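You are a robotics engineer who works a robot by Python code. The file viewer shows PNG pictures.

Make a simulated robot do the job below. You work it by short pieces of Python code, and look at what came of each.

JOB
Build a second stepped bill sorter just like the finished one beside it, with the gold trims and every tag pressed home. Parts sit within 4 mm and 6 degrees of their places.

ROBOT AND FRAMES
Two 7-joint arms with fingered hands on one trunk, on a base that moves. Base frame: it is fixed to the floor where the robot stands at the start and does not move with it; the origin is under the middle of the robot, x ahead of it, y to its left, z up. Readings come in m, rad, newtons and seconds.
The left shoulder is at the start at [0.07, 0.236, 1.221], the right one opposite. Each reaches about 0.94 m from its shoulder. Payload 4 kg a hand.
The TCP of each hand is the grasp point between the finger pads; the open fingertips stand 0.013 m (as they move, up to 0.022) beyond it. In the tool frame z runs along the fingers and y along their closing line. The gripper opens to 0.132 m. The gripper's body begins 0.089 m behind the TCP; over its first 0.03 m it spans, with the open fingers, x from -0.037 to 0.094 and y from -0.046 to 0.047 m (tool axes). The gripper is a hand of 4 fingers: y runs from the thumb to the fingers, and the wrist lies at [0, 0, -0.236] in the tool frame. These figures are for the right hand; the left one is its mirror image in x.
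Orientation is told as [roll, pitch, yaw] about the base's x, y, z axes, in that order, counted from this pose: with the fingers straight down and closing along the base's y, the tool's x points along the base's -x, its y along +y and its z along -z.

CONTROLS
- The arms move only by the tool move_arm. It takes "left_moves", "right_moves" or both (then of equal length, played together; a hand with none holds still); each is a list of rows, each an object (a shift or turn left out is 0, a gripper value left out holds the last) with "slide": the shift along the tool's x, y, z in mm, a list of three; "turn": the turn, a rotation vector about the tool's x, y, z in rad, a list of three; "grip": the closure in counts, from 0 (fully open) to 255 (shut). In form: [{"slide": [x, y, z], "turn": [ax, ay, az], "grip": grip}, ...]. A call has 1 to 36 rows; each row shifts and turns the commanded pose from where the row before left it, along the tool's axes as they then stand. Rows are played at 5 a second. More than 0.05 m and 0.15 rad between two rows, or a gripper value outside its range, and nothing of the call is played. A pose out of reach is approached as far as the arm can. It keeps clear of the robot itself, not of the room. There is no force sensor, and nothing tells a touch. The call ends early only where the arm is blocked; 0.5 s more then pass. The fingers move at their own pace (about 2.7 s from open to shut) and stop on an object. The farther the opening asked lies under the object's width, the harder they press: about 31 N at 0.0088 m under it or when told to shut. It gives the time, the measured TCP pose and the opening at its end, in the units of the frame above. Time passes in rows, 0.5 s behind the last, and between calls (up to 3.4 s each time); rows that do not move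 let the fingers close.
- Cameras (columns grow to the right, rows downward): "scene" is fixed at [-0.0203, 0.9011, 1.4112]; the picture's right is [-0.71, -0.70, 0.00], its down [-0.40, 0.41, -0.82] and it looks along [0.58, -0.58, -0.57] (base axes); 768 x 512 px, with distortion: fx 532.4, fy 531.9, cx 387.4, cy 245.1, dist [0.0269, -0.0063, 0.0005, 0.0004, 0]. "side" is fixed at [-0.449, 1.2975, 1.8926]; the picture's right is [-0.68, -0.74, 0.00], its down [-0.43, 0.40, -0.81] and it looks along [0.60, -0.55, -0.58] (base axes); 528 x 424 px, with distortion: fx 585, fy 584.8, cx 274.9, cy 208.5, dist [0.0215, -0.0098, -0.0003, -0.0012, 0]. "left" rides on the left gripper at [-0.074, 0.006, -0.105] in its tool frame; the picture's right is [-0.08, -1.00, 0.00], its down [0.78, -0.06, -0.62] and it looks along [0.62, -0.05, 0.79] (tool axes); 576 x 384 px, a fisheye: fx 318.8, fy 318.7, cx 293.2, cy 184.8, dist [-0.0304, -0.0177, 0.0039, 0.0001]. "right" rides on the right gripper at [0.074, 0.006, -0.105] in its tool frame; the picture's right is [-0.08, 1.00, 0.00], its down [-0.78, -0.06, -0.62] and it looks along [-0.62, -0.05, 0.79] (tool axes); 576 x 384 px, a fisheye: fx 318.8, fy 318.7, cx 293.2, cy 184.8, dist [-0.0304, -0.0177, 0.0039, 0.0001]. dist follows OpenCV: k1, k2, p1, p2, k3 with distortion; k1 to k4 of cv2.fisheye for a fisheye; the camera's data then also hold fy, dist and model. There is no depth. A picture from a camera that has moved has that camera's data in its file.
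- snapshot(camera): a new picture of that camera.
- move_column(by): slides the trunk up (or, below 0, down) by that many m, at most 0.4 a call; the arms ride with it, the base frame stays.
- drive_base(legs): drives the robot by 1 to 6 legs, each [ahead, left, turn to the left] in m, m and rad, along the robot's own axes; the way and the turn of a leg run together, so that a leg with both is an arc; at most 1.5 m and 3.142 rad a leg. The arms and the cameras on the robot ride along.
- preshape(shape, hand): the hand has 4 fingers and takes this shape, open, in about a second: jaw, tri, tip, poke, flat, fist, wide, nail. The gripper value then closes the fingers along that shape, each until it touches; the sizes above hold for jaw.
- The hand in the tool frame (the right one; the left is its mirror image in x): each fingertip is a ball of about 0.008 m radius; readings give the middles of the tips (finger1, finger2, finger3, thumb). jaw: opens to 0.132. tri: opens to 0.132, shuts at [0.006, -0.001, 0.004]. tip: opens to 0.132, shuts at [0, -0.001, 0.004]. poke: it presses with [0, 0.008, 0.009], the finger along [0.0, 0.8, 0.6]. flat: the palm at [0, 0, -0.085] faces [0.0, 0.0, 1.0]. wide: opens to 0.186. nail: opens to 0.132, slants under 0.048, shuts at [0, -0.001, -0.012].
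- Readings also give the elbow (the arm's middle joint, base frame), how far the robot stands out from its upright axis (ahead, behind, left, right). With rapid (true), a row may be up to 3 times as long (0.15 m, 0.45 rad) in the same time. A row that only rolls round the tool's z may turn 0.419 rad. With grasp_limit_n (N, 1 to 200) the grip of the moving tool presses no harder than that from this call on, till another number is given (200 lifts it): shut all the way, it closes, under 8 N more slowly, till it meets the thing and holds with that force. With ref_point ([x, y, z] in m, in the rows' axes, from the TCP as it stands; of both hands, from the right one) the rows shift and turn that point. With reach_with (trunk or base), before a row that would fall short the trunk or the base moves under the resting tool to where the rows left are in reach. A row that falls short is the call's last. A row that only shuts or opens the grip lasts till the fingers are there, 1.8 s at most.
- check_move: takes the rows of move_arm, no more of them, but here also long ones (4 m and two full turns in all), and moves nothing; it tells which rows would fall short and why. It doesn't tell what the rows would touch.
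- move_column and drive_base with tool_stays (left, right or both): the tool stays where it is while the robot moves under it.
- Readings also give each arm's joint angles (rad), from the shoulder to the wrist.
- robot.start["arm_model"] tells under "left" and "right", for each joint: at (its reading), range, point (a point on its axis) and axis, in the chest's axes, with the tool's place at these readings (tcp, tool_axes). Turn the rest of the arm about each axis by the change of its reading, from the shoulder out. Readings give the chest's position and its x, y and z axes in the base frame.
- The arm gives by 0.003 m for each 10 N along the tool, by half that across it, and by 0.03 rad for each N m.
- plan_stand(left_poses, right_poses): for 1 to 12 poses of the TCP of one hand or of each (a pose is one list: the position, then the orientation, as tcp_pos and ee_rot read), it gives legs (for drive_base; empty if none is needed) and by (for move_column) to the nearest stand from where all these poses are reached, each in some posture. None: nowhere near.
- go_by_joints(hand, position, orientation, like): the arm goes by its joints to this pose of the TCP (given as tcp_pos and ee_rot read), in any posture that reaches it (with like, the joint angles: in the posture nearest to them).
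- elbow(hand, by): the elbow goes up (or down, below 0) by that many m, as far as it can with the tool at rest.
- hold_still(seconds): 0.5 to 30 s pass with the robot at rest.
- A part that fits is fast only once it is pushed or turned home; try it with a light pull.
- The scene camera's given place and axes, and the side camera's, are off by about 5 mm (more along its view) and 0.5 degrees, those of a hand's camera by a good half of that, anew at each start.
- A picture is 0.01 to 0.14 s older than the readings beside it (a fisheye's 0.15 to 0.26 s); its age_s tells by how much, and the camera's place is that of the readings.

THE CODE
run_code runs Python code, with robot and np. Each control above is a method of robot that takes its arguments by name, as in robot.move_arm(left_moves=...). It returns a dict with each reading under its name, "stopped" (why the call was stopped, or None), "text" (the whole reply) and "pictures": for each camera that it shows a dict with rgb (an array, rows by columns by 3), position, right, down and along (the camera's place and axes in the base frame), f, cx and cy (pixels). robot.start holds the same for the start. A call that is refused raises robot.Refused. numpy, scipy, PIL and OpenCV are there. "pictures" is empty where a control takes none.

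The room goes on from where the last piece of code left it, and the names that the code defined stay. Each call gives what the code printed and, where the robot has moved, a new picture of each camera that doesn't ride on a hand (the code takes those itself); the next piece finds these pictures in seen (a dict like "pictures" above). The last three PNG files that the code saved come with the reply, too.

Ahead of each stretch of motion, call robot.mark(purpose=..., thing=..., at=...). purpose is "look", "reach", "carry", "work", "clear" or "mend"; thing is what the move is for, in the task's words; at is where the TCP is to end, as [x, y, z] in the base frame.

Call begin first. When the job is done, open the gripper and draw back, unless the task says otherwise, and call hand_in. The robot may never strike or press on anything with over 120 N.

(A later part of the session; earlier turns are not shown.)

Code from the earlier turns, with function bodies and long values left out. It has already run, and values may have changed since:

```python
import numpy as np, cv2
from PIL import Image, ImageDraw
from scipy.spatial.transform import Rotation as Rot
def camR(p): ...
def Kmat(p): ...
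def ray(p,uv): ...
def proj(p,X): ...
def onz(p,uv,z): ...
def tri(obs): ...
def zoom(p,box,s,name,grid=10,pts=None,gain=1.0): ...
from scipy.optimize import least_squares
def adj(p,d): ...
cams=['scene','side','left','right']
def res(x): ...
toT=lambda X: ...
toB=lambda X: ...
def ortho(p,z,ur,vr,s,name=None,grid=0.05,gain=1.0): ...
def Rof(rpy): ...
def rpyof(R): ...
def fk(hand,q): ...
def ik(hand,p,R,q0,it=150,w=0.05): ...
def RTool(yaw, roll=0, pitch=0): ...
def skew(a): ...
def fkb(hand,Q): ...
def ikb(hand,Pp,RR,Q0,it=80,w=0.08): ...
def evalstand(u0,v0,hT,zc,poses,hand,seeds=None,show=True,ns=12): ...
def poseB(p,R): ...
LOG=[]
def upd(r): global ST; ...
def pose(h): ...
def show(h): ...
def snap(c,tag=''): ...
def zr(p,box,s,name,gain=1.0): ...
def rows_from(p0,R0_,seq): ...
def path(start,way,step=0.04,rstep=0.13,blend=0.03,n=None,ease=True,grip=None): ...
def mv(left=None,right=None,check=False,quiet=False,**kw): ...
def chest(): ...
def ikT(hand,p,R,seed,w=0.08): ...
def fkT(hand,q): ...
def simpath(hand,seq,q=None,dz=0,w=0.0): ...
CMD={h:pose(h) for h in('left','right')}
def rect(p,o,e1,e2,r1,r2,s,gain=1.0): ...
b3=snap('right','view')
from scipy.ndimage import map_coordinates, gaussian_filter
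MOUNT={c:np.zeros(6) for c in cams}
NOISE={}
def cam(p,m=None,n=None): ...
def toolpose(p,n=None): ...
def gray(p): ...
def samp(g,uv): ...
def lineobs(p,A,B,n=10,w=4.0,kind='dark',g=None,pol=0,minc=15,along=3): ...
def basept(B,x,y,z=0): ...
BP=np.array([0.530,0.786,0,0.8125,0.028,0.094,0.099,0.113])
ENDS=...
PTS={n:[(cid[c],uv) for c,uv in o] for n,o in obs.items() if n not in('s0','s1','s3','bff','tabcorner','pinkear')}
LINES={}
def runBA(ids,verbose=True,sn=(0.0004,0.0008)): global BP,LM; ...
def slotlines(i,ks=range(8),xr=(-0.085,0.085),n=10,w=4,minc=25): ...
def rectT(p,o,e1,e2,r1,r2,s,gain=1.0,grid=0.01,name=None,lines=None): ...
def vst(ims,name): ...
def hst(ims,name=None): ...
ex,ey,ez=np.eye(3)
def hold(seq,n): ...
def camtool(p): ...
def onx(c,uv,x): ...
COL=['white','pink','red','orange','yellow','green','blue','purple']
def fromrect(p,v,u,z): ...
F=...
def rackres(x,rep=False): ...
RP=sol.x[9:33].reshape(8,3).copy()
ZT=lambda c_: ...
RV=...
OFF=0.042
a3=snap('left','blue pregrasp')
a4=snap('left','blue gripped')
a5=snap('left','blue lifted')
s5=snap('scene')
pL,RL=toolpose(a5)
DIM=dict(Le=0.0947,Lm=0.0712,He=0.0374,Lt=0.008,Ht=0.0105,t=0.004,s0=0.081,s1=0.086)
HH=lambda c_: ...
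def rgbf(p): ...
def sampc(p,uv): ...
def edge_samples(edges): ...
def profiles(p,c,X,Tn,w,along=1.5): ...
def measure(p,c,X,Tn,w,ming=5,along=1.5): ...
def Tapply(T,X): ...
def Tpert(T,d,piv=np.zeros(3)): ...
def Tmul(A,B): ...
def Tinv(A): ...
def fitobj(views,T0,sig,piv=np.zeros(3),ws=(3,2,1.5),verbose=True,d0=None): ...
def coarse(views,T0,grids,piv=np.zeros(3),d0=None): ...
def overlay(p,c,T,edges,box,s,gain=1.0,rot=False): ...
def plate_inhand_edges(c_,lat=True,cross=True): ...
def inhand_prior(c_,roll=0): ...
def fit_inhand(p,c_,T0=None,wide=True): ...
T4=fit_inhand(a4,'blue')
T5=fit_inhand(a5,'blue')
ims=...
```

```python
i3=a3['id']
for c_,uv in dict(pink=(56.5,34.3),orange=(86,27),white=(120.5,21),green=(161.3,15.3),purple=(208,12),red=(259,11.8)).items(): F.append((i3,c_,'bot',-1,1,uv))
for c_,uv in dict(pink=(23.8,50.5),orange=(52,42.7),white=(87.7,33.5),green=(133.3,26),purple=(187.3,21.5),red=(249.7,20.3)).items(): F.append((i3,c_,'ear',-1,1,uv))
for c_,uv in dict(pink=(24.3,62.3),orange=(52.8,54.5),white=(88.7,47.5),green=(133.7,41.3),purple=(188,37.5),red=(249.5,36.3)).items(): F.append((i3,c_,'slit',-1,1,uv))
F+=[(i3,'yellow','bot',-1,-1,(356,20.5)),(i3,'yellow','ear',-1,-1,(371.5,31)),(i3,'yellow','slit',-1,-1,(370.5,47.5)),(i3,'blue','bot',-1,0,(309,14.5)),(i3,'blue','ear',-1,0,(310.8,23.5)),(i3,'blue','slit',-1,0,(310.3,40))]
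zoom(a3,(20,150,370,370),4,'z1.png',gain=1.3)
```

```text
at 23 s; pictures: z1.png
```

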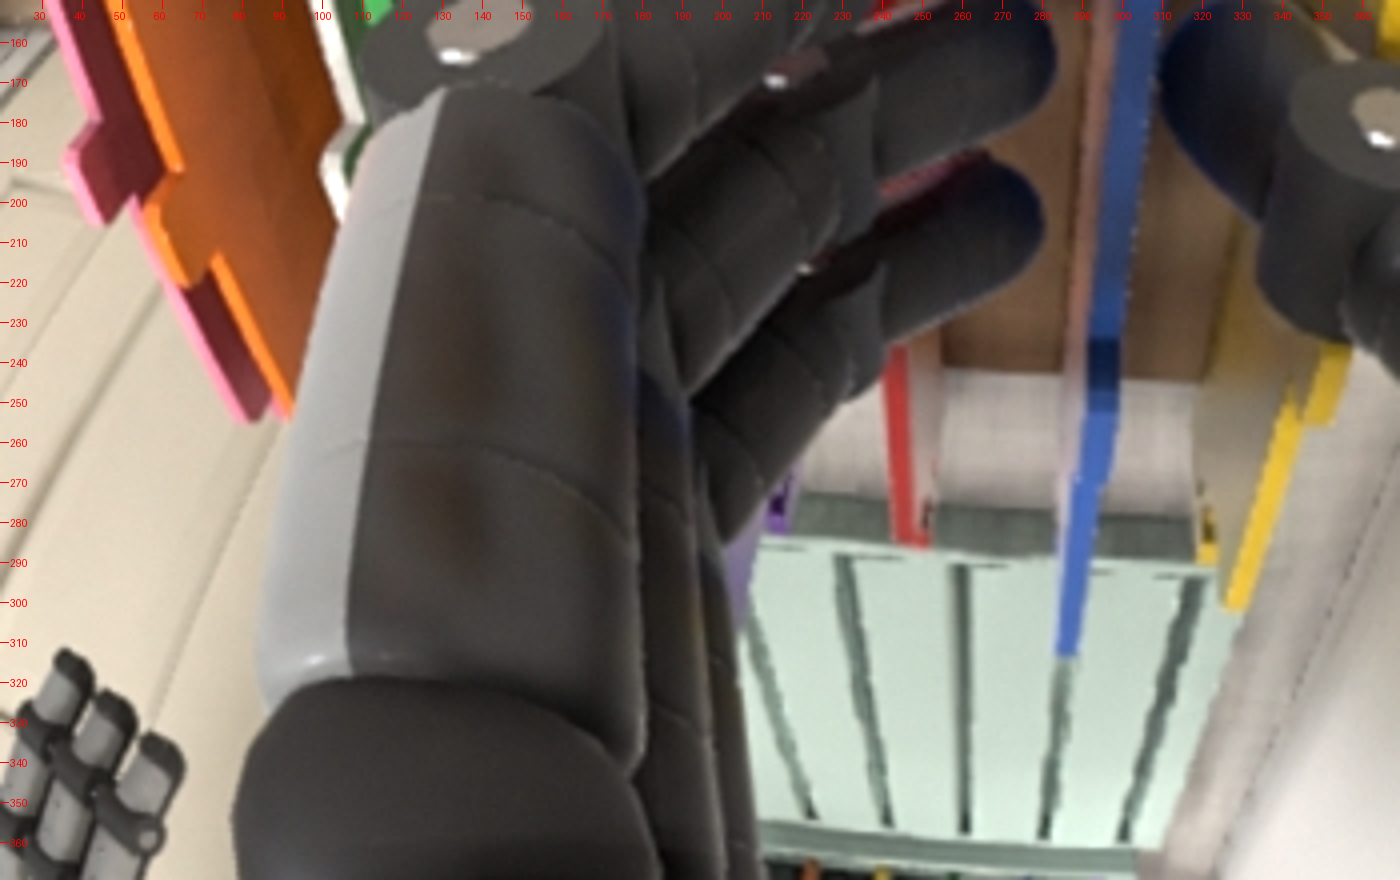

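```python
F+=[(i3,'blue','main',1,0,(286,313.3)),(i3,'yellow','main',1,0,(327.5,302)),(i3,'yellow','ear',1,0,(320.7,290.3)),(i3,'yellow','tab',1,0,(349,255.5)),(i3,'red','main',1,0,(245.7,285.5)),(i3,'pink','tab',1,0,(44,205.5)),(i3,'orange','tab',1,0,(66.5,221)),(i3,'blue','tab',-1,0,(294.7,252)),(i3,'blue','tab0',-1,0,(295,233.7)),(i3,'purple','ear',1,0,(213.5,282.5))]
ENDS[i3]={-1:[None,None,None,None,(230,288),(259.5,290.3),None,(318,293.3)],1:[None,None,None,(222.7,354),(241.3,356),(260.5,357.7),(280.3,359),(300.2,360)]}
LINES[i3]=slotlines(i3,ks=[4,5,7],xr=(-0.085,0.085),n=8,w=6)
GN=['Lm','Le','He','H0','dH','z0','yaw','Lt','Ht','s1','t']
RG=np.array([0.071,0.095,0.037,0.0417,0.005,0.806,-0.006,0.008,0.0105,0.087,0.004])
GRIPC=[]  # (pixel of the plate's middle at the pinch, tool point)
def runBA2(ids,verbose=True,loose=(8,9,17)):
    global BP,LM,RG,RP
    hid=[i for i in ids if LOG[i]['cam'] in('left','right')]; names=list(PTS)
    X0=np.array([tri([(cam(LOG[i]),uv) for i,uv in PTS[n]])[0] for n in names])
    def unpack(x):
        M={c:x[6*i:6*i+6] for i,c in enumerate(cams)}; N={i:x[24+6*k:30+6*k] for k,i in enumerate(hid)}; o=24+6*len(hid)
        return M,N,x[o:o+6],x[o+6:o+17],x[o+17:o+49].reshape(8,4),x[o+49:].reshape(-1,3)
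    Fi={}
    for f in F: Fi.setdefault(f[0],[]).append(f)
    def res(x,rep=False):
        M,N,B,G,PP,X=unpack(x); cs={i:cam(LOG[i],M[LOG[i]['cam']],N.get(i,np.zeros(6))) for i in ids}; r=[]
        for i,e in ENDS.items():
            rr=[]
            for sg,l in e.items():
                ks=[k for k,q in enumerate(l) if q]; rr.append((proj(cs[i],basept(B,sg*B[5]+0*np.array(ks),(np.array(ks)-3.5)*B[4]))-[l[k] for k in ks]).ravel())
            rr=np.concatenate(rr); r.append(rr/0.5)
            if rep: print('ends',i,round(rr.std(),2),end='; ')
        for i,(xs,ks,uv,nn) in LINES.items():
            rr=((proj(cs[i],basept(B,xs,(ks-3.5)*B[4]))-uv)*nn).sum(1); r.append(rr/0.5)
            if rep: print('lines',i,round(rr.mean(),2),round(rr.std(),2),end='; ')
        for n,Xi in zip(names,X):
            rr=np.concatenate([proj(cs[i],Xi)[0]-uv for i,uv in PTS[n]]); r.append(rr/0.7)
        Lm,Le,He,H0,dH,z0,yaw,Lt,Ht,s1_,t_=G
        for i,fl in Fi.items():
            XX_=[]
            for _,c_,ft,sd,fc,uv in fl:
                k=COL.index(c_); H=H0+k*dH; xx,zz={'tab':(Lt,H+Ht),'tab0':(Lt,H),'main':(Lm,H),'ear':(Le,He),'bot':(Le,0),'slit':(s1_,He)}[ft]
                XX_.append([PP[k,0]+sd*xx,PP[k,1]+sd*xx*(yaw+PP[k,3])+fc*t_/2+PP[k,2]*zz,z0+zz])
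            e=proj(cs[i],XX_)-[f[5] for f in fl]; r.append(e.ravel()/0.6)
            if rep:
                for f,ee in zip(fl,e):
                    if abs(ee).max()>1.0: print('\n',f[:4],np.round(ee,1),end='')
        r+=[PP[:,2]/0.015,(PP[:,0]-PP[:,0].mean())/0.001,PP[:,3]/0.002,[(t_-0.004)/0.0002]]
        for c in cams:
            s=1 if c in('scene','side') else .55; r.append(M[c][:3]/(0.005*s)); r.append(M[c][3:]/(0.008*s))
        for i in hid: k=2.5 if i in loose else 1; r.append(N[i][:3]/(0.0005*k)); r.append(N[i][3:]/(0.0009*k))
        return np.concatenate(r)
    if RP.shape[1]==3: RP=np.c_[RP,np.zeros(8)]
    x0=np.r_[np.concatenate([MOUNT[c] for c in cams]),np.concatenate([NOISE.get(i,np.zeros(6)) for i in hid]),BP[:6],RG,RP.ravel(),X0.ravel()]
    sol=least_squares(res,x0,loss='soft_l1',f_scale=1.5,x_scale=0.001)
    M,N,B,RG,RP,X=unpack(sol.x); MOUNT.update(M); NOISE.update(N); BP[:6]=B; LM=dict(zip(names,X))
    if verbose:
        res(sol.x,True); print(); sd=np.sqrt(np.diag(np.linalg.inv(sol.jac.T@sol.jac))); sM,sN,sB,sG,_,_=unpack(sd)
        for c in cams: print(c,np.round(M[c]*1000,2),'+-',np.round(sM[c]*1000,2))
        for i in hid: print(i,np.round(N[i]*1000,2))
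        print('BP',np.round(B*1000,2),'+-',np.round(sB*1000,2)); print({n:(round(g_*1000,2),round(s_*1000,2)) for n,g_,s_ in zip(GN,RG,sG)}); print(np.round(RP*1000,1))
ids=[0,1,2,3,4,5,8,9,10,11,14,17]
runBA2(ids)
print(camtool(a5)['position'])
```

```text
ends 5 0.4; ends 8 0.25; ends 9 0.28; ends 11 0.25; ends 10 0.21; ends 0 0.11; ends 3 0.14; ends 1 0.16; ends 17 0.34; lines 5 -0.0 0.16; lines 8 0.04 0.11; lines 10 -0.0 0.16; lines 11 0.03 0.15; lines 9 0.03 0.1; lines 0 -0.01 0.08; lines 1 -0.03 0.09; lines 14 -0.01 0.28; lines 17 0.04 0.22; 
 (14, 'red', 'tab', 1) [ 0.8 -1.2]
 (0, 'pink', 'main', 1) [0.6 1.6]
 (8, 'pink', 'main', 1) [ 1.1 -0.4]
 (17, 'yellow', 'slit', -1) [-1.5 -0.4]
 (17, 'orange', 'tab', 1) [-1.1  0.2]
scene [ -0.01   2.08  -1.57   0.9  -12.95   6.84] +- [2.24 2.39 2.66 2.06 2.33 2.85]
side [ 0.18  1.98 -4.42  0.35  3.41  7.24] +- [4.04 4.01 4.47 2.27 2.27 3.79]
left [ 0.37 -1.17  2.21 -1.04 -5.16 -3.71] +- [0.85 1.36 1.48 1.62 2.07 2.11]
right [-0.66  0.85 -2.89  0.39  4.4   1.09] +- [1.26 1.56 1.64 1.24 2.24 1.57]
2 [ 0.14 -0.26 -0.05  0.28  0.13  0.16]
3 [-0.07 -0.12  0.18  0.49 -0.41  0.21]
4 [-0.19  0.19 -0.04 -0.29 -0.27 -0.06]
5 [-0.19  0.17 -0.3  -1.17  0.42 -0.87]
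8 [ 1.07  0.92  2.    0.12 -0.07  1.06]
9 [ 0.3  -1.26 -1.07  0.93  3.82 -4.24]
10 [ 0.29  0.32  0.47 -0.17  0.2   0.33]
11 [ 0.03  0.02 -0.05  0.29 -0.25  1.04]
14 [-0.02 -0.48 -0.19  0.23  0.12 -0.32]
17 [-1.45  0.94 -0.34 -0.52 -2.95 -1.73]
BP [533.53 785.12 -10.61 814.22  28.07  95.73] +- [1.07 0.93 2.14 1.76 0.07 0.25]
{'Lm': (np.float64(70.48), np.float64(0.41)), 'Le': (np.float64(94.69), np.float64(0.3)), 'He': (np.float64(35.8), np.float64(0.42)), 'H0': (np.float64(40.72), np.float64(0.61)), 'dH': (np.float64(5.08), np.float64(0.08)), 'z0': (np.float64(805.51), np.float64(1.82)), 'yaw': (np.float64(-7.33), np.float64(2.52)), 'Lt': (np.float64(7.12), np.float64(0.21)), 'Ht': (np.float64(10.85), np.float64(0.39)), 's1': (np.float64(87.33), np.float64(0.31)), 't': (np.float64(3.98), np.float64(0.18))}
[[296.5 739.8  -1.2   0.3]
 [296.2 683.9  -0.2  -0.3]
 [296.9 823.9   0.    0.4]
 [296.4 712.1   0.2  -0.1]
 [297.2 879.6  12.3  -0.9]
 [296.4 767.9   5.4   0.6]
 [297.1 852.1  -0.5   0.9]
 [296.6 795.7   4.   -0.8]]
[-0.0736  0.0056 -0.1025]
at 23 s; pictures: none, as the robot has not moved
```

```python
DIM.update(Le=0.0947,Lm=0.0705,He=0.036,Lt=0.0073,Ht=0.0108,s1=0.0873,s0=0.082)
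HH=lambda c_: 0.0409+0.00507*COL.index(c_)
Z0=0.8055
T4=fit_inhand(a4,'blue'); T5=fit_inhand(a5,'blue')
for p,T in((a4,T4),(a5,T5)):
    W_=Tmul(toolpose(p),T); print(W_[0],np.degrees(Rot.from_matrix(W_[1]).as_rotvec()), 'pinch y',Tapply(T,np.array([-T[0][0],0,T[0][2]-0.004])))
hst([overlay(p,camtool(p),T,plate_inhand_edges('blue'),(260,0,340,330),4,1.3) for p,T in((a4,T4),(a5,T5))],'z1.png')
print(MOUNT['left'])
```

```text
pic 18 edge res [-0.3, -0.3, -0.4, 0.1, 0.0, 0.1, 0.1, -0.2, -0.7, -0.1, 0.4, 0.1, 0.1, -0.2] rms 0.53
 d [ 0.13 -0.11  0.87] [-2.27  0.42  0.11] sd [0.13 0.03 0.21] [0.13 0.17 0.05]
 in hand: origin [41.7 -2.3 67.7] rot [1.23 0.41 0.12]
 pic 19 edge res [0.5, -0.3, -0.1, 0.2, 0.1, -0.4, 0.2, -0.4, -0.6, 0.1, 0.4, 0.2, -0.0, -0.2] rms 0.36
 d [ 0.22 -0.19  0.8 ] [ 1.09  1.64 -0.59] sd [0.13 0.03 0.21] [0.13 0.19 0.05]
 in hand: origin [40.4 -5.6 68.5] rot [ 4.59  1.65 -0.54]
[0.2969 0.8525 0.8076] [ 0.8818  0.4752 -0.4776] pinch y [ 0.0005 -0.0008  0.0037]
[0.294  0.8566 0.8279] [ 4.4589  1.6807 -1.1186] pinch y [ 0.0019 -0.0007  0.0031]
[ 0.0004 -0.0012  0.0022 -0.001  -0.0052 -0.0037]
at 23 s; pictures: z1.png
```

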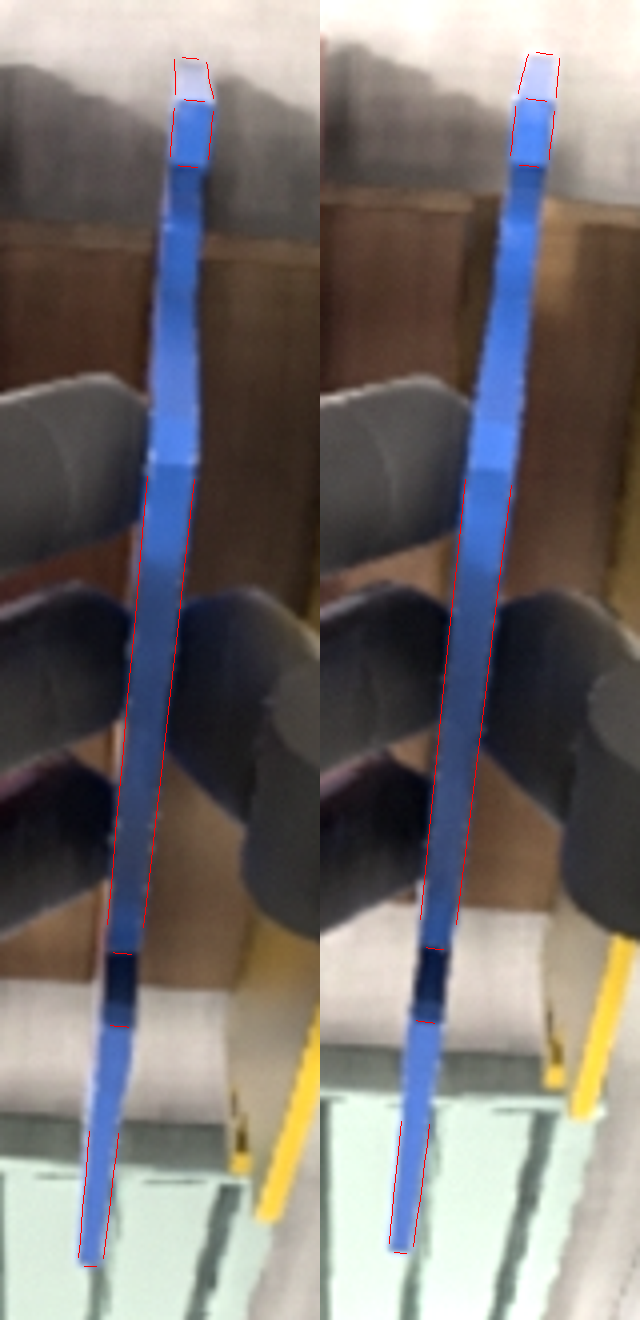

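```python
def slotpose(k,dz,lean=0,pitch=0,du=0,dv=0):
    R=Rot.from_euler('z',BP[2]).as_matrix()
    return (basept(BP,du,(k-3.5)*BP[4]+dv,dz),R@Rot.from_euler('xy',[lean,pitch],degrees=True).as_matrix())
TH_=T5
def tcp_for(W_,T=None): return Tmul(W_,Tinv(TH_ if T is None else T))
hov=tcp_for(slotpose(6,0.006)); print(hov[0],np.degrees(rpyof(hov[1])))
p0,R0c=CMD['left']
seq=path(CMD['left'],[(p0+[0.04,0,0.010],hov[1]),(hov[0]+[-0.03,0,0.014],hov[1]),hov],step=0.035)
seq=hold(seq,1)
mv(left=seq)
```

```text
[0.492  0.8552 0.8878] [  4.594    1.6307 179.9931]
left T [0.4914 0.8556 0.8883] rpyT [   4.35    1.66 -179.93] gap 0.0022 q [1.674, 0.403, -2.04, 1.161, -1.206, 0.333, -0.346] elb [0.26 0.71 1.29]
   err mm [-0.6  0.4  0.5] deg [ 0.24 -0.03  0.09] rows 9 t 24.9
at 25 s; pictures: scene, side
```

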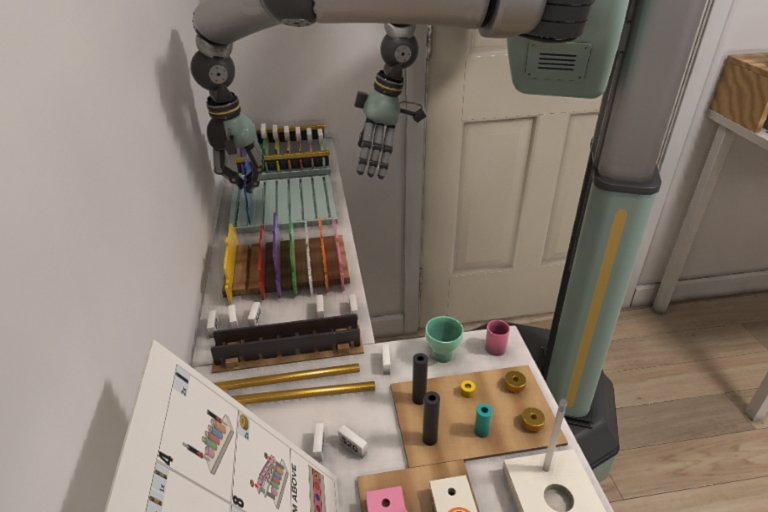

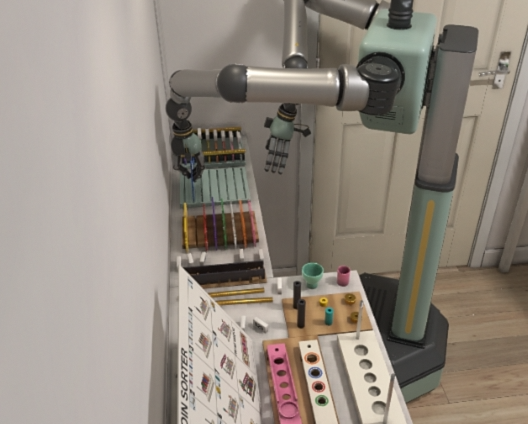

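```python
a6=snap('left','blue hover'); b6=snap('right','blue hover'); s6=snap('scene')
zoom(a6,(100,0,480,384),3,'z1.png',grid=20); zr(b6,(170,110,450,340),5,'z2.png',1.1)
print(toolpose(a6)[0]-CMD['left'][0]); print(cam(b6,n=np.zeros(6))['position']-cam(b3,n=np.zeros(6))['position'])
```

```text
[-0.002   0.0005  0.0012]
[-0.0002 -0.0002  0.0001]
at 25 s; pictures: z1.png, z2.png
```

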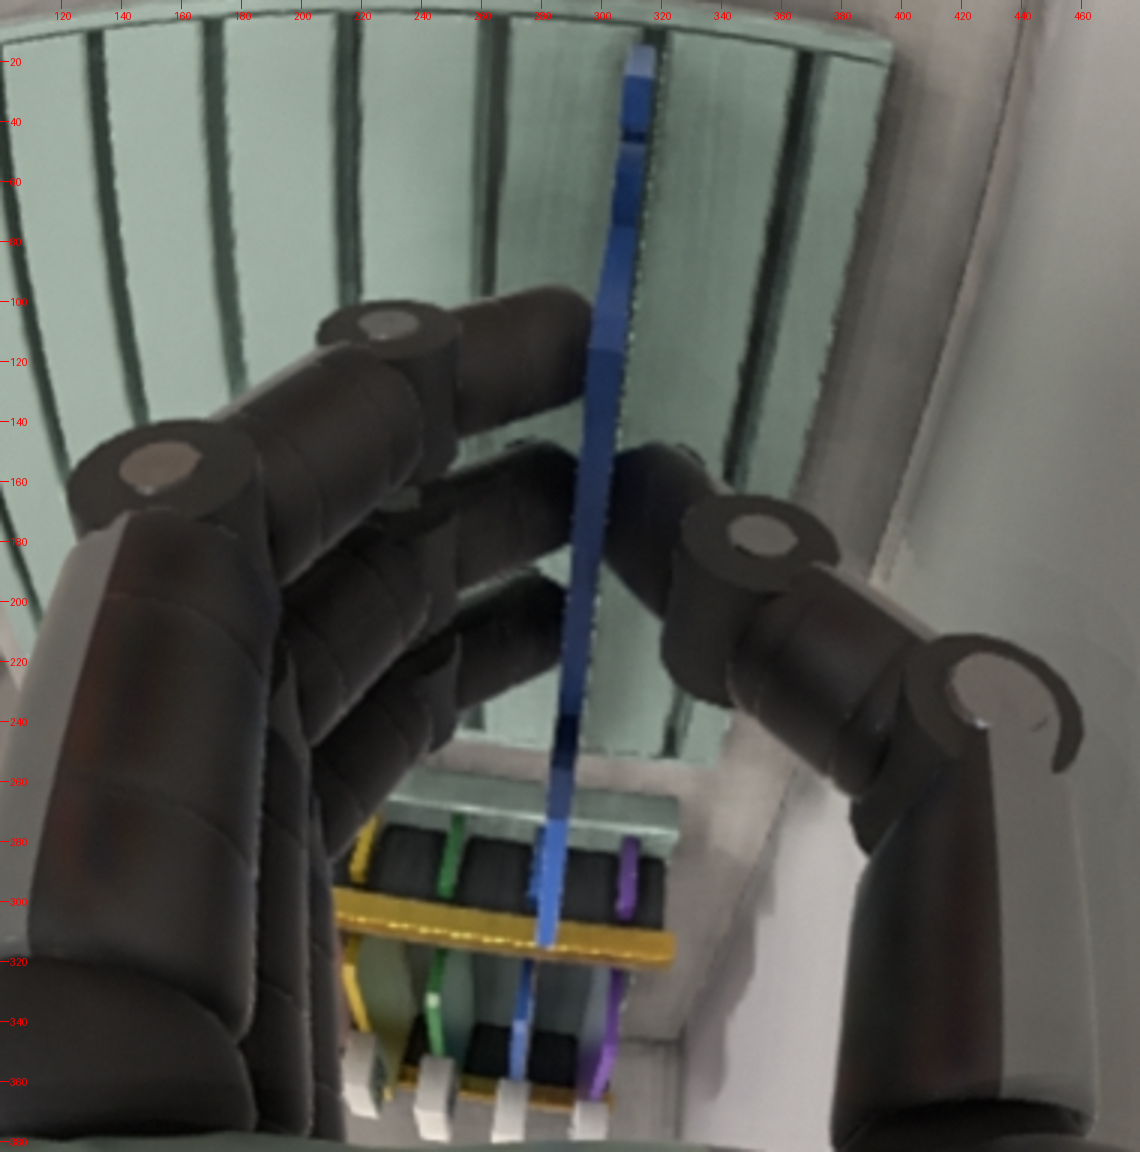

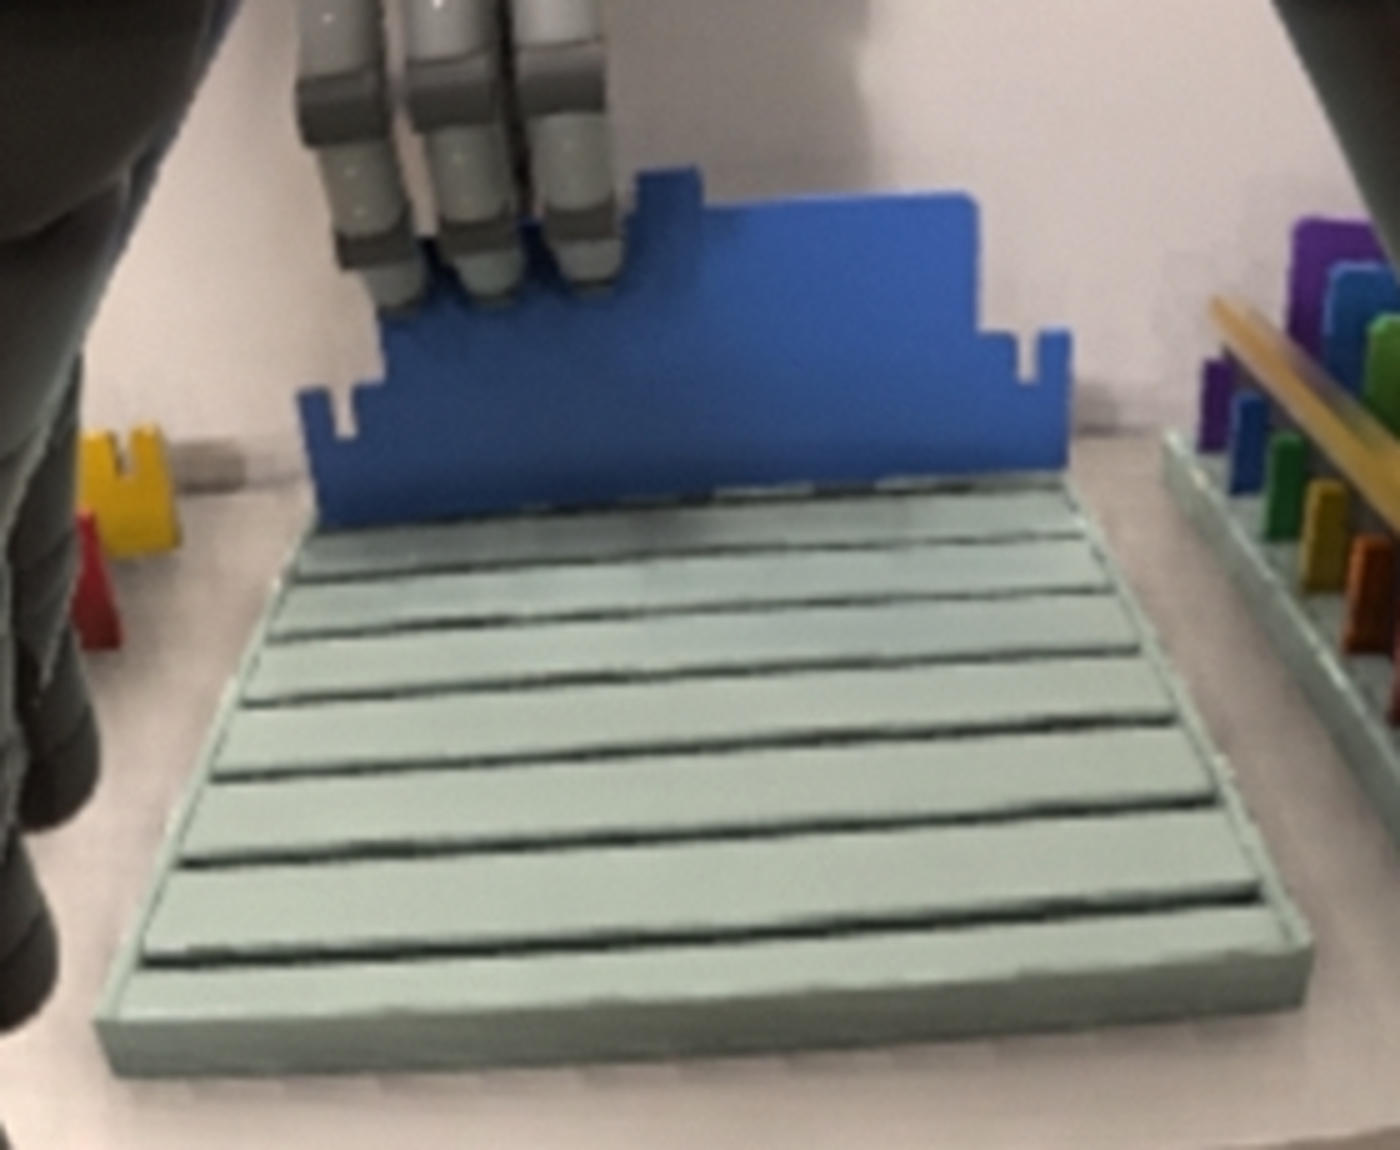

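```python
zoom(a6,(195,0,400,70),8,'z1.png',gain=1.5)
Bx=Rot.from_euler('z',BP[2]).as_matrix()
rectT(a6,basept(BP,0,0),Bx[:,0],Bx[:,1],(-0.11,-0.03),(-0.05,0.125),7000,1.4,name='z2.png',grid=0.005)
```

```text
at 25 s; pictures: z1.png, z2.png
```

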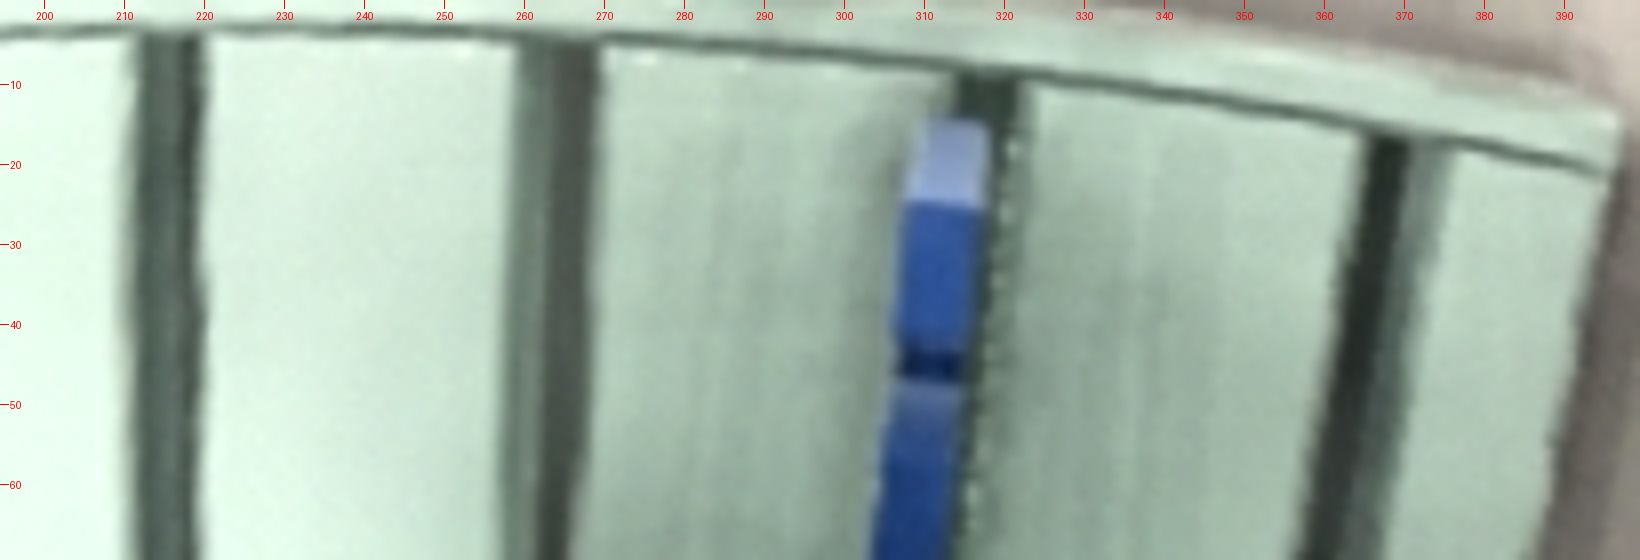

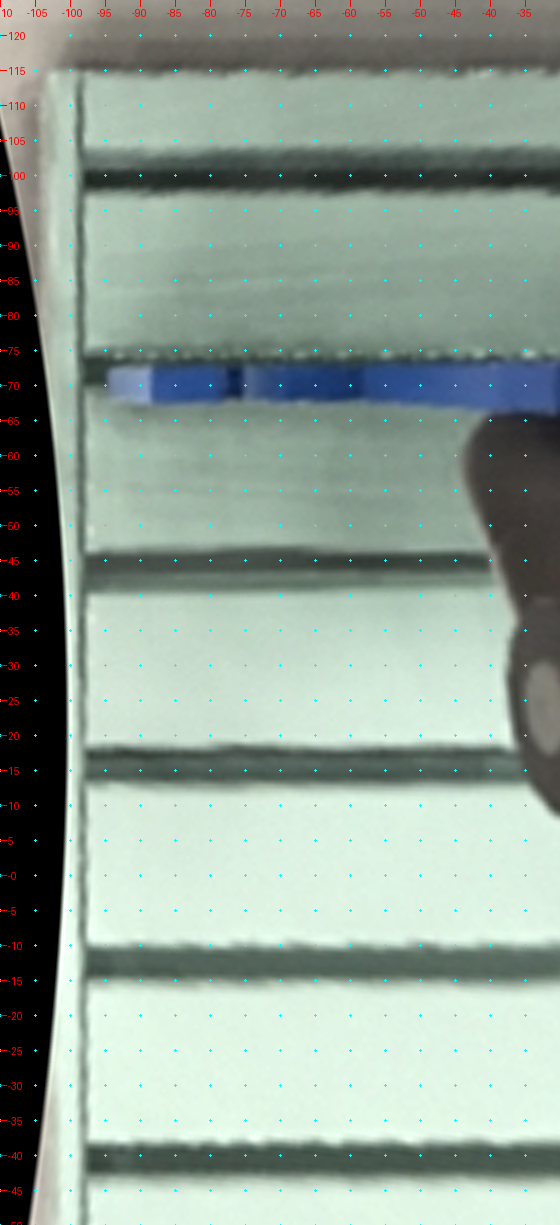

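```python
SW=0.0052; BL=0.1005; BD=0.1125
def TB(): return (basept(BP,0,0),Rot.from_euler('z',BP[2]).as_matrix())
def ismint(c_): 
    return (c_[...,1]>c_[...,0]*1.035)&(c_[...,1]>=c_[...,2]*0.98)&(c_[...,1]>70)&(c_[...,1]<c_[...,0]*1.35)
def movecam(c,T):
    """camera c, given in frame A, expressed in the frame B with X_B = T X_A"""
    q=dict(c); q['position']=T[1]@c['position']+T[0]; q['right'],q['down'],q['along']=camR(c)@T[1].T; return q
def base_samples(p,free,step=0.008):
    """points, tangents, and the direction in which the mint top lies"""
    X=[];Tn=[];M=[];K=[]
    xs=np.arange(-0.090,0.0901,step)
    if p['cam']=='left':
        for k in free:
            for sg in(-1,1):
                for x in xs: X.append([x,(k-3.5)*BP[4]+sg*SW/2,0]);Tn.append([1,0,0]);M.append([0,sg,0]);K.append(0)
        for sg in(-1,1):
            for x in xs: X.append([x,sg*BD,0]);Tn.append([1,0,0]);M.append([0,-sg,0]);K.append(1)
    else:
        for k in free:
            for x in xs[::2]: X.append([x,(k-3.5)*BP[4],0]);Tn.append([1,0,0]);M.append([0,1,0]);K.append(2)
    for sg in(-1,1):
        for k in range(9):
            for dy in(-0.005,0.005):
                y=(k-4)*BP[4]+dy
                if abs(y)<0.108: X.append([sg*(BP[5]+0.0006),y,0]);Tn.append([0,1,0]);M.append([1,0,0]);K.append(3)
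    return map(np.array,(X,Tn,M,K))
def fit_base(p,free,ws=(6,3,2),verbose=True,sig=(0.0012,0.002),c0=None):
    c=cam(p) if c0 is None else c0; X,Tn,M,K=base_samples(p,free); T0=TB(); d=np.zeros(6); s_=np.r_[[sig[0]]*3,[sig[1]]*3]
    def cm(d):
        q=dict(c); R=camR(c); q['position']=c['position']+d[:3]@R; q['right'],q['down'],q['along']=Rot.from_rotvec(d[3:]).as_matrix().T@R; return q
    Xw=Tapply(T0,X); Tw=Tn@T0[1].T; Mw=M@T0[1].T
    for w in ws:
        q=cm(d); uv=proj(q,Xw); t=proj(q,Xw+Tw*0.0005)-uv; t/=np.linalg.norm(t,axis=1)[:,None]; nn=np.c_[-t[:,1],t[:,0]]
        nn*=np.sign(((proj(q,Xw+Mw*0.0005)-uv)*nn).sum(1))[:,None]
        xs=np.arange(-w-4,w+4.01,0.25); al=np.linspace(-2,2,5)
        pr=sampc(p,uv[:,None,None]+xs[None,:,None,None]*nn[:,None,None]+al[None,None,:,None]*t[:,None,None]).mean(2)
        H,W=p['rgb'].shape[:2]; ok=(uv[:,0]>6)&(uv[:,0]<W-7)&(uv[:,1]>3)&(uv[:,1]<H-4); off=np.zeros(len(X)); win=np.where(abs(xs)<=w)[0]
        for j in np.where(ok)[0]:
            g_=gaussian_filter(pr[j,:,1],1.5)
            if K[j]==0:
                dd=np.gradient(g_,0.25); i=win[np.argmax(dd[win])]
                ok[j]=dd[i]>7 and ismint(pr[j,i+12]) and pr[j,i-10,1]>=pr[j,i-10,0]*0.97 and pr[j,i-10,1]>=pr[j,i-10,2]*0.97 and i not in(win[0],win[-1])
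            elif K[j]==1:
                h_=gaussian_filter((pr[j,:,1]-pr[j,:,0])*2+pr[j,:,1]*0.5,1.5); dd=np.gradient(h_,0.25); i=win[np.argmax(dd[win])]
                ok[j]=dd[i]>7 and ismint(pr[j,i+12]) and pr[j,i-12].min()>60 and i not in(win[0],win[-1])
            else:
                dd=gaussian_filter(g_,6)-g_; i=win[np.argmax(dd[win])]
                ok[j]=dd[i]>(5 if K[j]==2 else 3) and ismint(pr[j,i+(14 if K[j]==2 else 8)]) and ismint(pr[j,i-(14 if K[j]==2 else 8)]) and i not in(win[0],win[-1])
            ww=np.maximum(dd[i-4:i+5]-0.6*dd[i],0); off[j]=ww@xs[i-4:i+5]/max(ww.sum(),1e-9)
        m=uv+nn*off[:,None]; sg=np.where(K==1,1.2,0.5)
        f=lambda d: np.r_[(((proj(cm(d),Xw)-m)*nn).sum(1)/sg)[ok],d/s_]
        d=least_squares(f,d,loss='cauchy',f_scale=1.5 if w<4 else 4,x_scale=s_).x
    e=((proj(cm(d),Xw)-m)*nn).sum(1)
    if verbose: print(' base in pic',p['id'],'d',np.round(d*1000,2),{int(k):(int((ok&(K==k)).sum()),round(float(np.median(e[ok&(K==k)])),2),round(float(e[ok&(K==k)].std()),2)) for k in set(K[ok])})
    q=cm(d); q['dbg']=m[ok]; return q
def plate_front_edges(c_,bottom=True,xmin=-1):
    D_=DIM; H=HH(c_); h=D_['t']/2; E=[]
    for s in(-1,1):
        E+=[((s*D_['Le'],-h,0.012),(s*D_['Le'],-h,D_['He']-0.003),6)]
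        E+=[((s*0.074,h,D_['He']),(s*0.080,h,D_['He']),2),((s*0.089,h,D_['He']),(s*0.093,h,D_['He']),2)]
    E+=[((0.012,h,H),(0.066,h,H),10),((-0.005,h,H+D_['Ht']),(0.005,h,H+D_['Ht']),3)]
    if bottom: E+=[((-0.09,-h,0),(0.09,-h,0),20)]
    return E
def relslot(W_,k):
    S_=slotpose(k,0); Tr=Tmul(Tinv(S_),W_); ends=Tapply(Tr,np.array([[-0.0947,0,0],[0.0947,0,0]]))
    print(' plate vs slot',k,': near end',np.round(ends[0]*1000+[94.7,0,0],2),'far end',np.round(ends[1]*1000-[94.7,0,0],2),'rot',np.round(np.degrees(Rot.from_matrix(Tr[1]).as_rotvec()),2)); return Tr
cl=fit_base(a6,[0,1,2,3,4,5,7]); cr=fit_base(b6,[0,1,2,3,4,5],ws=(3,2),c0=cam(b3)|{'rgb':b6['rgb']})
T6=fit_inhand(a6,'blue',T5,wide=False)
def toolfromcam(q,h='left'):
    ct=camtool(a5); R=camR(q).T@camR(ct); return (q['position']-R@ct['position'],R)
W0=Tmul(toolfromcam(cl),T6); relslot(W0,6); print('tool seen - cmd',np.round((toolfromcam(cl)[0]-CMD['left'][0])*1000,2))
W1=fitobj([(a6,cl,plate_inhand_edges('blue'),0.5),(b6,cr,plate_front_edges('blue'),0.4)],W0,[0.003,0.003,0.003,0.05,0.03,0.03],ws=(3,2,1.5)); relslot(W1,6)
overlay(b6,cr,W1,plate_front_edges('blue'),(220,215,410,320),7,rot=True).save('z1.png')
zoom(a6,(60,0,420,280),4,'z2.png',pts=cl['dbg'])
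```

```text
base in pic 22 d [-0.94  1.17  2.86  3.67 -5.54 -1.48] {0: (175, 0.16, 0.49), 1: (32, 0.05, 0.28), 3: (17, -0.02, 0.18)}
 base in pic 23 d [ 0.09  0.32  0.44  0.14 -0.26 -0.36] {2: (63, 0.01, 0.18), 3: (3, 0.0, 0.26)}
 pic 22 edge res [-0.2, 0.2, -0.2, -0.4, 0.2, -0.3, 0.2, 0.4, -0.2, -0.1, 0.5, 0.2, 0.1, -0.1] rms 0.41
 d [-0.21  0.14  0.14] [-0.37 -1.15  0.45] sd [0.14 0.03 0.17] [0.14 0.16 0.06]
 in hand: origin [41.5 -5.5 67.6] rot [ 4.21  0.48 -0.12]
 plate vs slot 6 : near end [ 1.35 -1.68  4.84] far end [ 1.32 -0.72  8.03] rot [-0.41 -0.97  0.29]
tool seen - cmd [ 0.46 -1.09 -0.43]
 pic 22 edge res [-0.2, 0.2, -0.3, -0.3, 0.4, -0.2, 0.2, 0.6, 0.6, 0.6, -1.4, -1.0, -1.3, -1.4] rms 0.6
 pic 23 edge res [0.1, 0.5, 0.1, -0.2, 0.0, -0.3, 0.1, -0.7, -0.2] rms 0.42
 d [ 0.61 -0.27 -1.32] [-0.19 -0.1  -0.08] sd [0.16 0.21 0.12] [0.16 0.11 0.07]
 plate vs slot 6 : near end [ 1.99 -1.82  3.37] far end [ 1.96 -1.12  6.87] rot [-0.6  -1.06  0.21]
at 25 s; pictures: z1.png, z2.png
```

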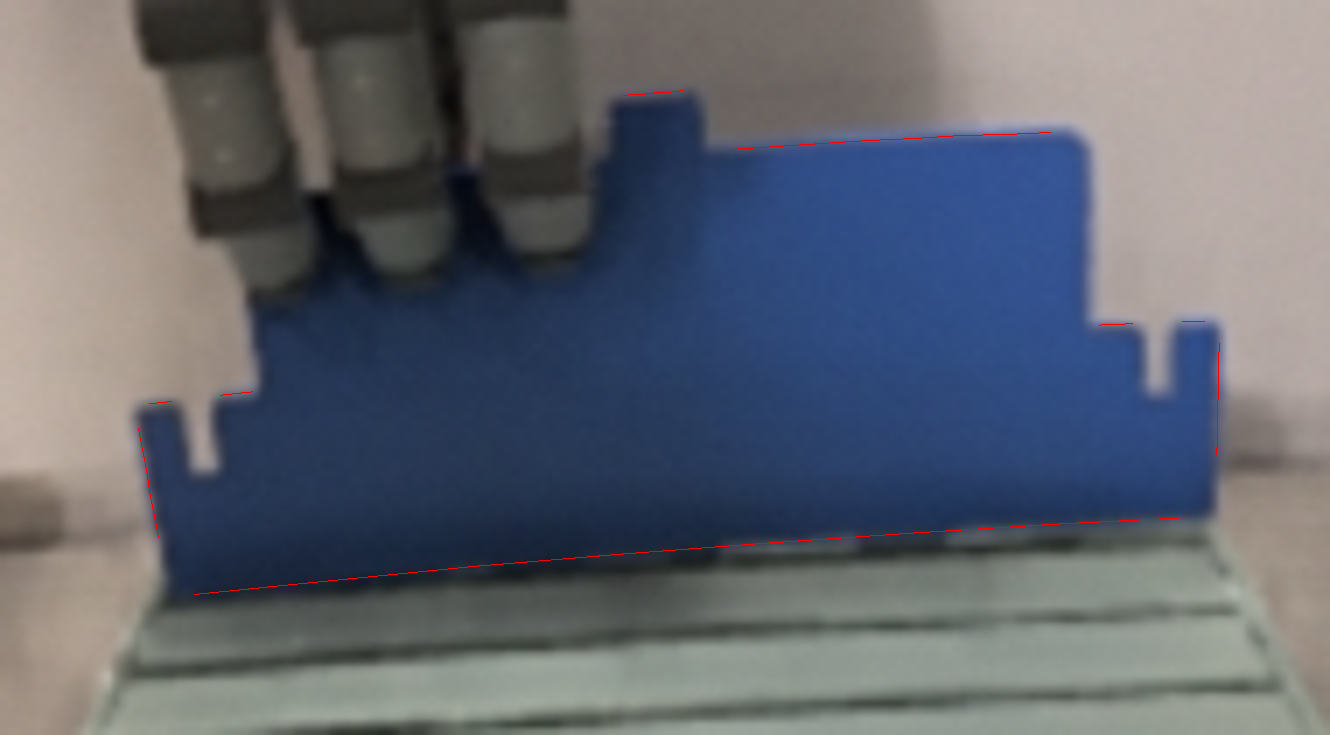

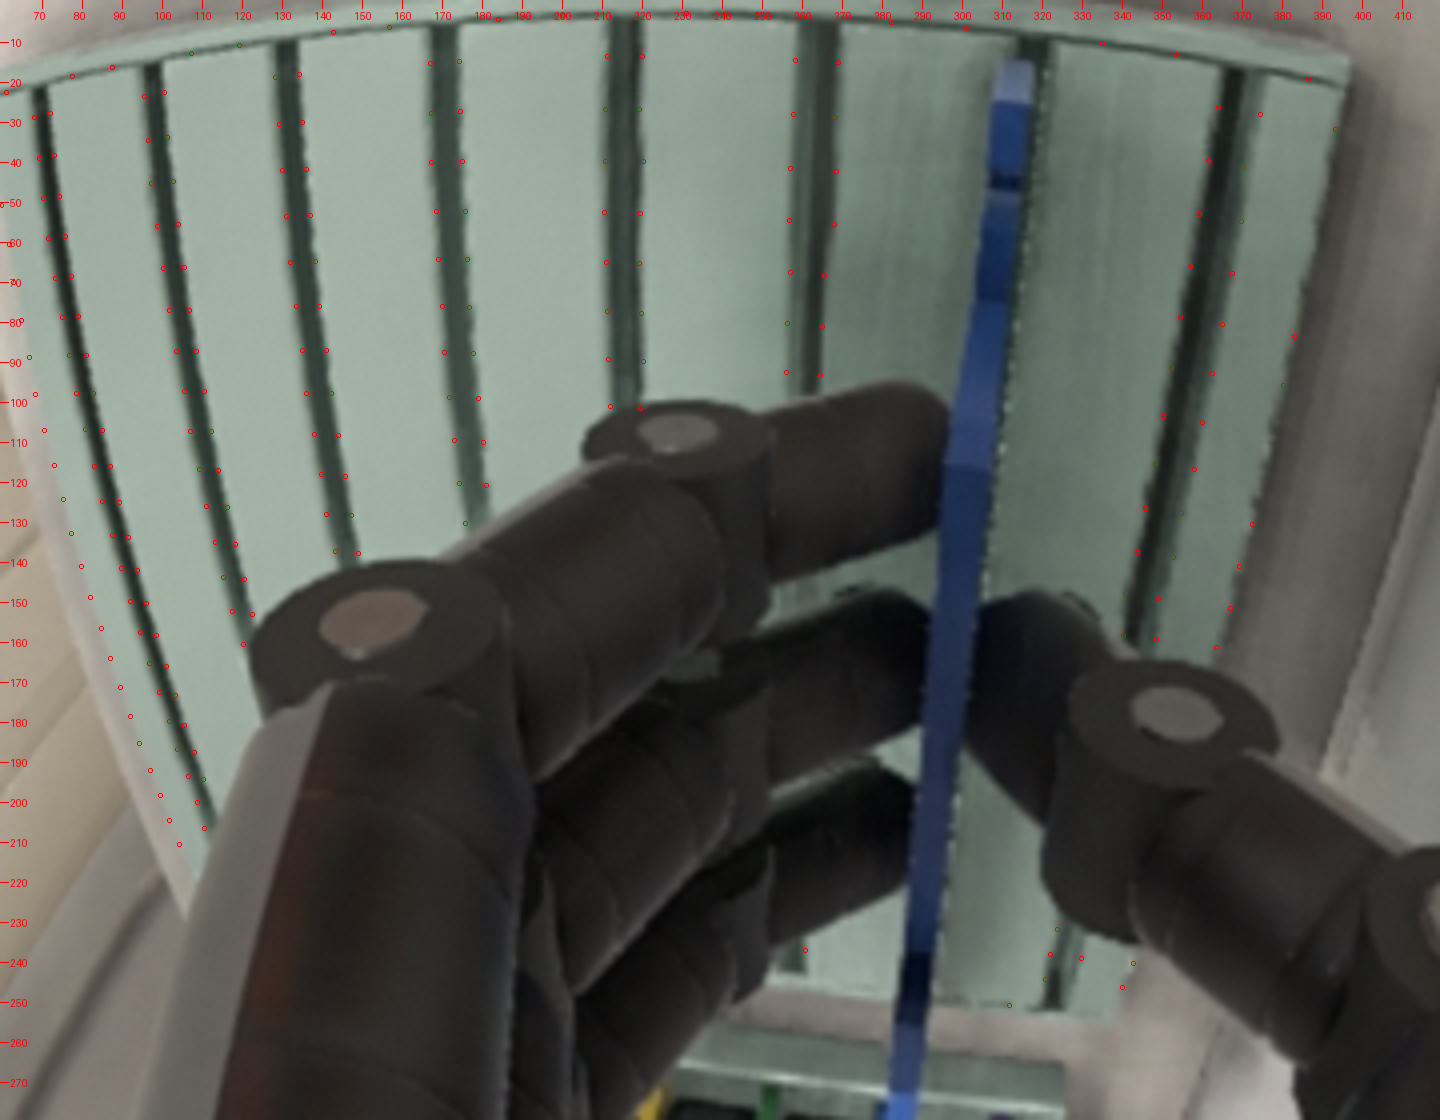

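```python
def Tmix(A,B,w=0.5): return (A[0]*(1-w)+B[0]*w,A[1]@Rot.from_rotvec(w*Rot.from_matrix(A[1].T@B[1]).as_rotvec()).as_matrix())
Wc=Tmix(W0,W1); TH_=Tmul(Tinv(CMD['left']),Wc)   # plate in the commanded tool frame
t1=tcp_for(slotpose(6,0.003)); t2=tcp_for(slotpose(6,0.0015))
mv(left=[[*t1,None],[*t2,None],[*t2,None]])
```

```text
left T [0.4917 0.8562 0.8857] rpyT [   4.3     0.57 -179.98] gap 0.0022 q [1.669, 0.382, -2.051, 1.138, -1.215, 0.335, -0.349] elb [0.27 0.71 1.29]
   err mm [0.2 0.  1.4] deg [-0.22  0.05  0.28] rows 3 t 25.6
at 26 s; pictures: scene, side
```

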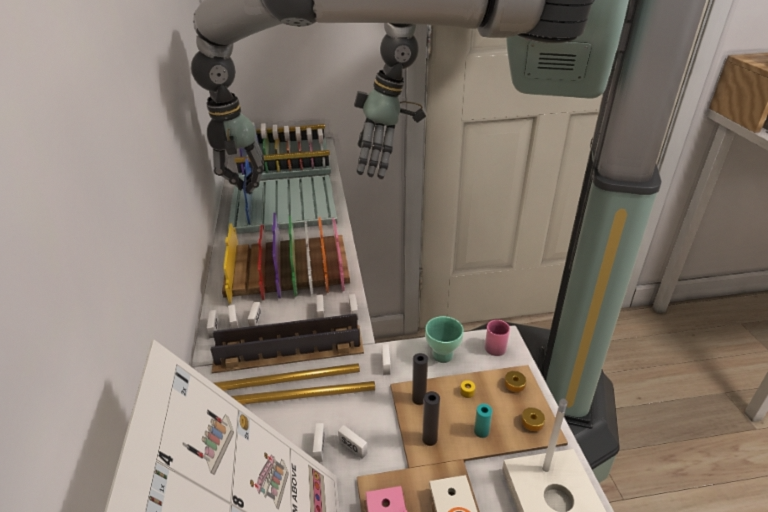

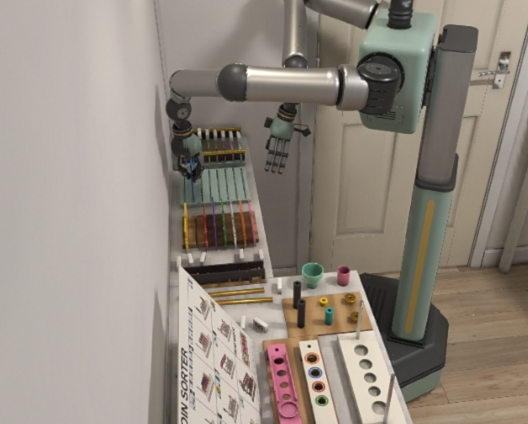

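```python
def measure_plate(c_,free,Tprev,bottom=False,img=True,freeR=None):
    k=COL.index(c_)
    a=snap('left',c_+' hover'); bb=snap('right',c_+' hover')
    cl=fit_base(a,free); cr=fit_base(bb,[j for j in free if j<k] if freeR is None else freeR,ws=(3,2),c0=cam(b3)|{'rgb':bb['rgb']},sig=(0.0005,0.001))
    T=fit_inhand(a,c_,Tprev,wide=True)
    W0=Tmul(toolfromcam(cl),T); relslot(W0,k); print(' tool seen - cmd',np.round((toolfromcam(cl)[0]-CMD['left'][0])*1000,2),' read - cmd',np.round((toolpose(a)[0]-CMD['left'][0])*1000,2))
    W1=fitobj([(a,cl,plate_inhand_edges(c_,True,False),0.5),(bb,cr,plate_front_edges(c_,bottom),0.4)],W0,[0.002,0.003,0.002,0.05,0.02,0.03],ws=(2.5,2,1.5)); relslot(W1,k)
    if img:
        hst([overlay(a,cl,[W0,TB()],[plate_inhand_edges(c_),[((-0.096,(k-3.5)*BP[4]+s*SW/2,0),(-0.09,(k-3.5)*BP[4]+s*SW/2,0),1) for s in(-1,1)]],(270,0,350,140),6,1.4),overlay(bb,cr,W1,plate_front_edges(c_,bottom),(180,130,440,330),4,rot=True)],'z1.png')
    return a,bb,cl,cr,T,W0,W1
a7,b7,cl,cr,T7,W0,W1=measure_plate('blue',[0,1,2,3,4,5,7],T6)
```

```text
base in pic 25 d [-0.9   1.4   1.17  2.4  -3.72 -0.04] {0: (180, 0.14, 0.53), 1: (37, 0.02, 0.3), 3: (18, -0.01, 0.18)}
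 base in pic 26 d [-0.01  0.27  0.26  0.17 -0.12 -0.13] {2: (63, 0.01, 0.19), 3: (1, 0.03, 0.0)}
 pic 25 edge res [-0.1, 0.2, -0.1, -0.4, 0.1, -0.2, 0.0, 0.4, -0.2, 0.0, 0.1, 0.2, 0.0, -0.1] rms 0.35
 d [ 0.1  -0.03 -0.02] [0.09 0.17 0.02] sd [0.11 0.03 0.17] [0.12 0.15 0.06]
 in hand: origin [41.4 -5.6 67.7] rot [ 4.3   0.66 -0.09]
 plate vs slot 6 : near end [-0.11 -0.17  4.42] far end [-0.11  0.89  4.07] rot [-0.15  0.1   0.32]
 tool seen - cmd [ 0.61 -0.75  1.69]  read - cmd [-1.07  0.51  1.8 ]
 pic 25 edge res [-0.2, 0.2, -0.2, -0.3, 0.4, -0.1, 0.2, 0.6] rms 0.45
 pic 26 edge res [0.2, 0.0, 0.2, -0.4, -0.1, -0.4, 0.1, -0.1] rms 0.26
 d [ 0.84 -0.23 -1.92] [-0.15 -0.26 -0.06] sd [0.2  0.2  0.13] [0.15 0.13 0.07]
 plate vs slot 6 : near end [ 0.73 -0.31  2.06] far end [0.72 0.56 2.58] rot [-0.3  -0.16  0.26]
at 26 s; pictures: z1.png
```

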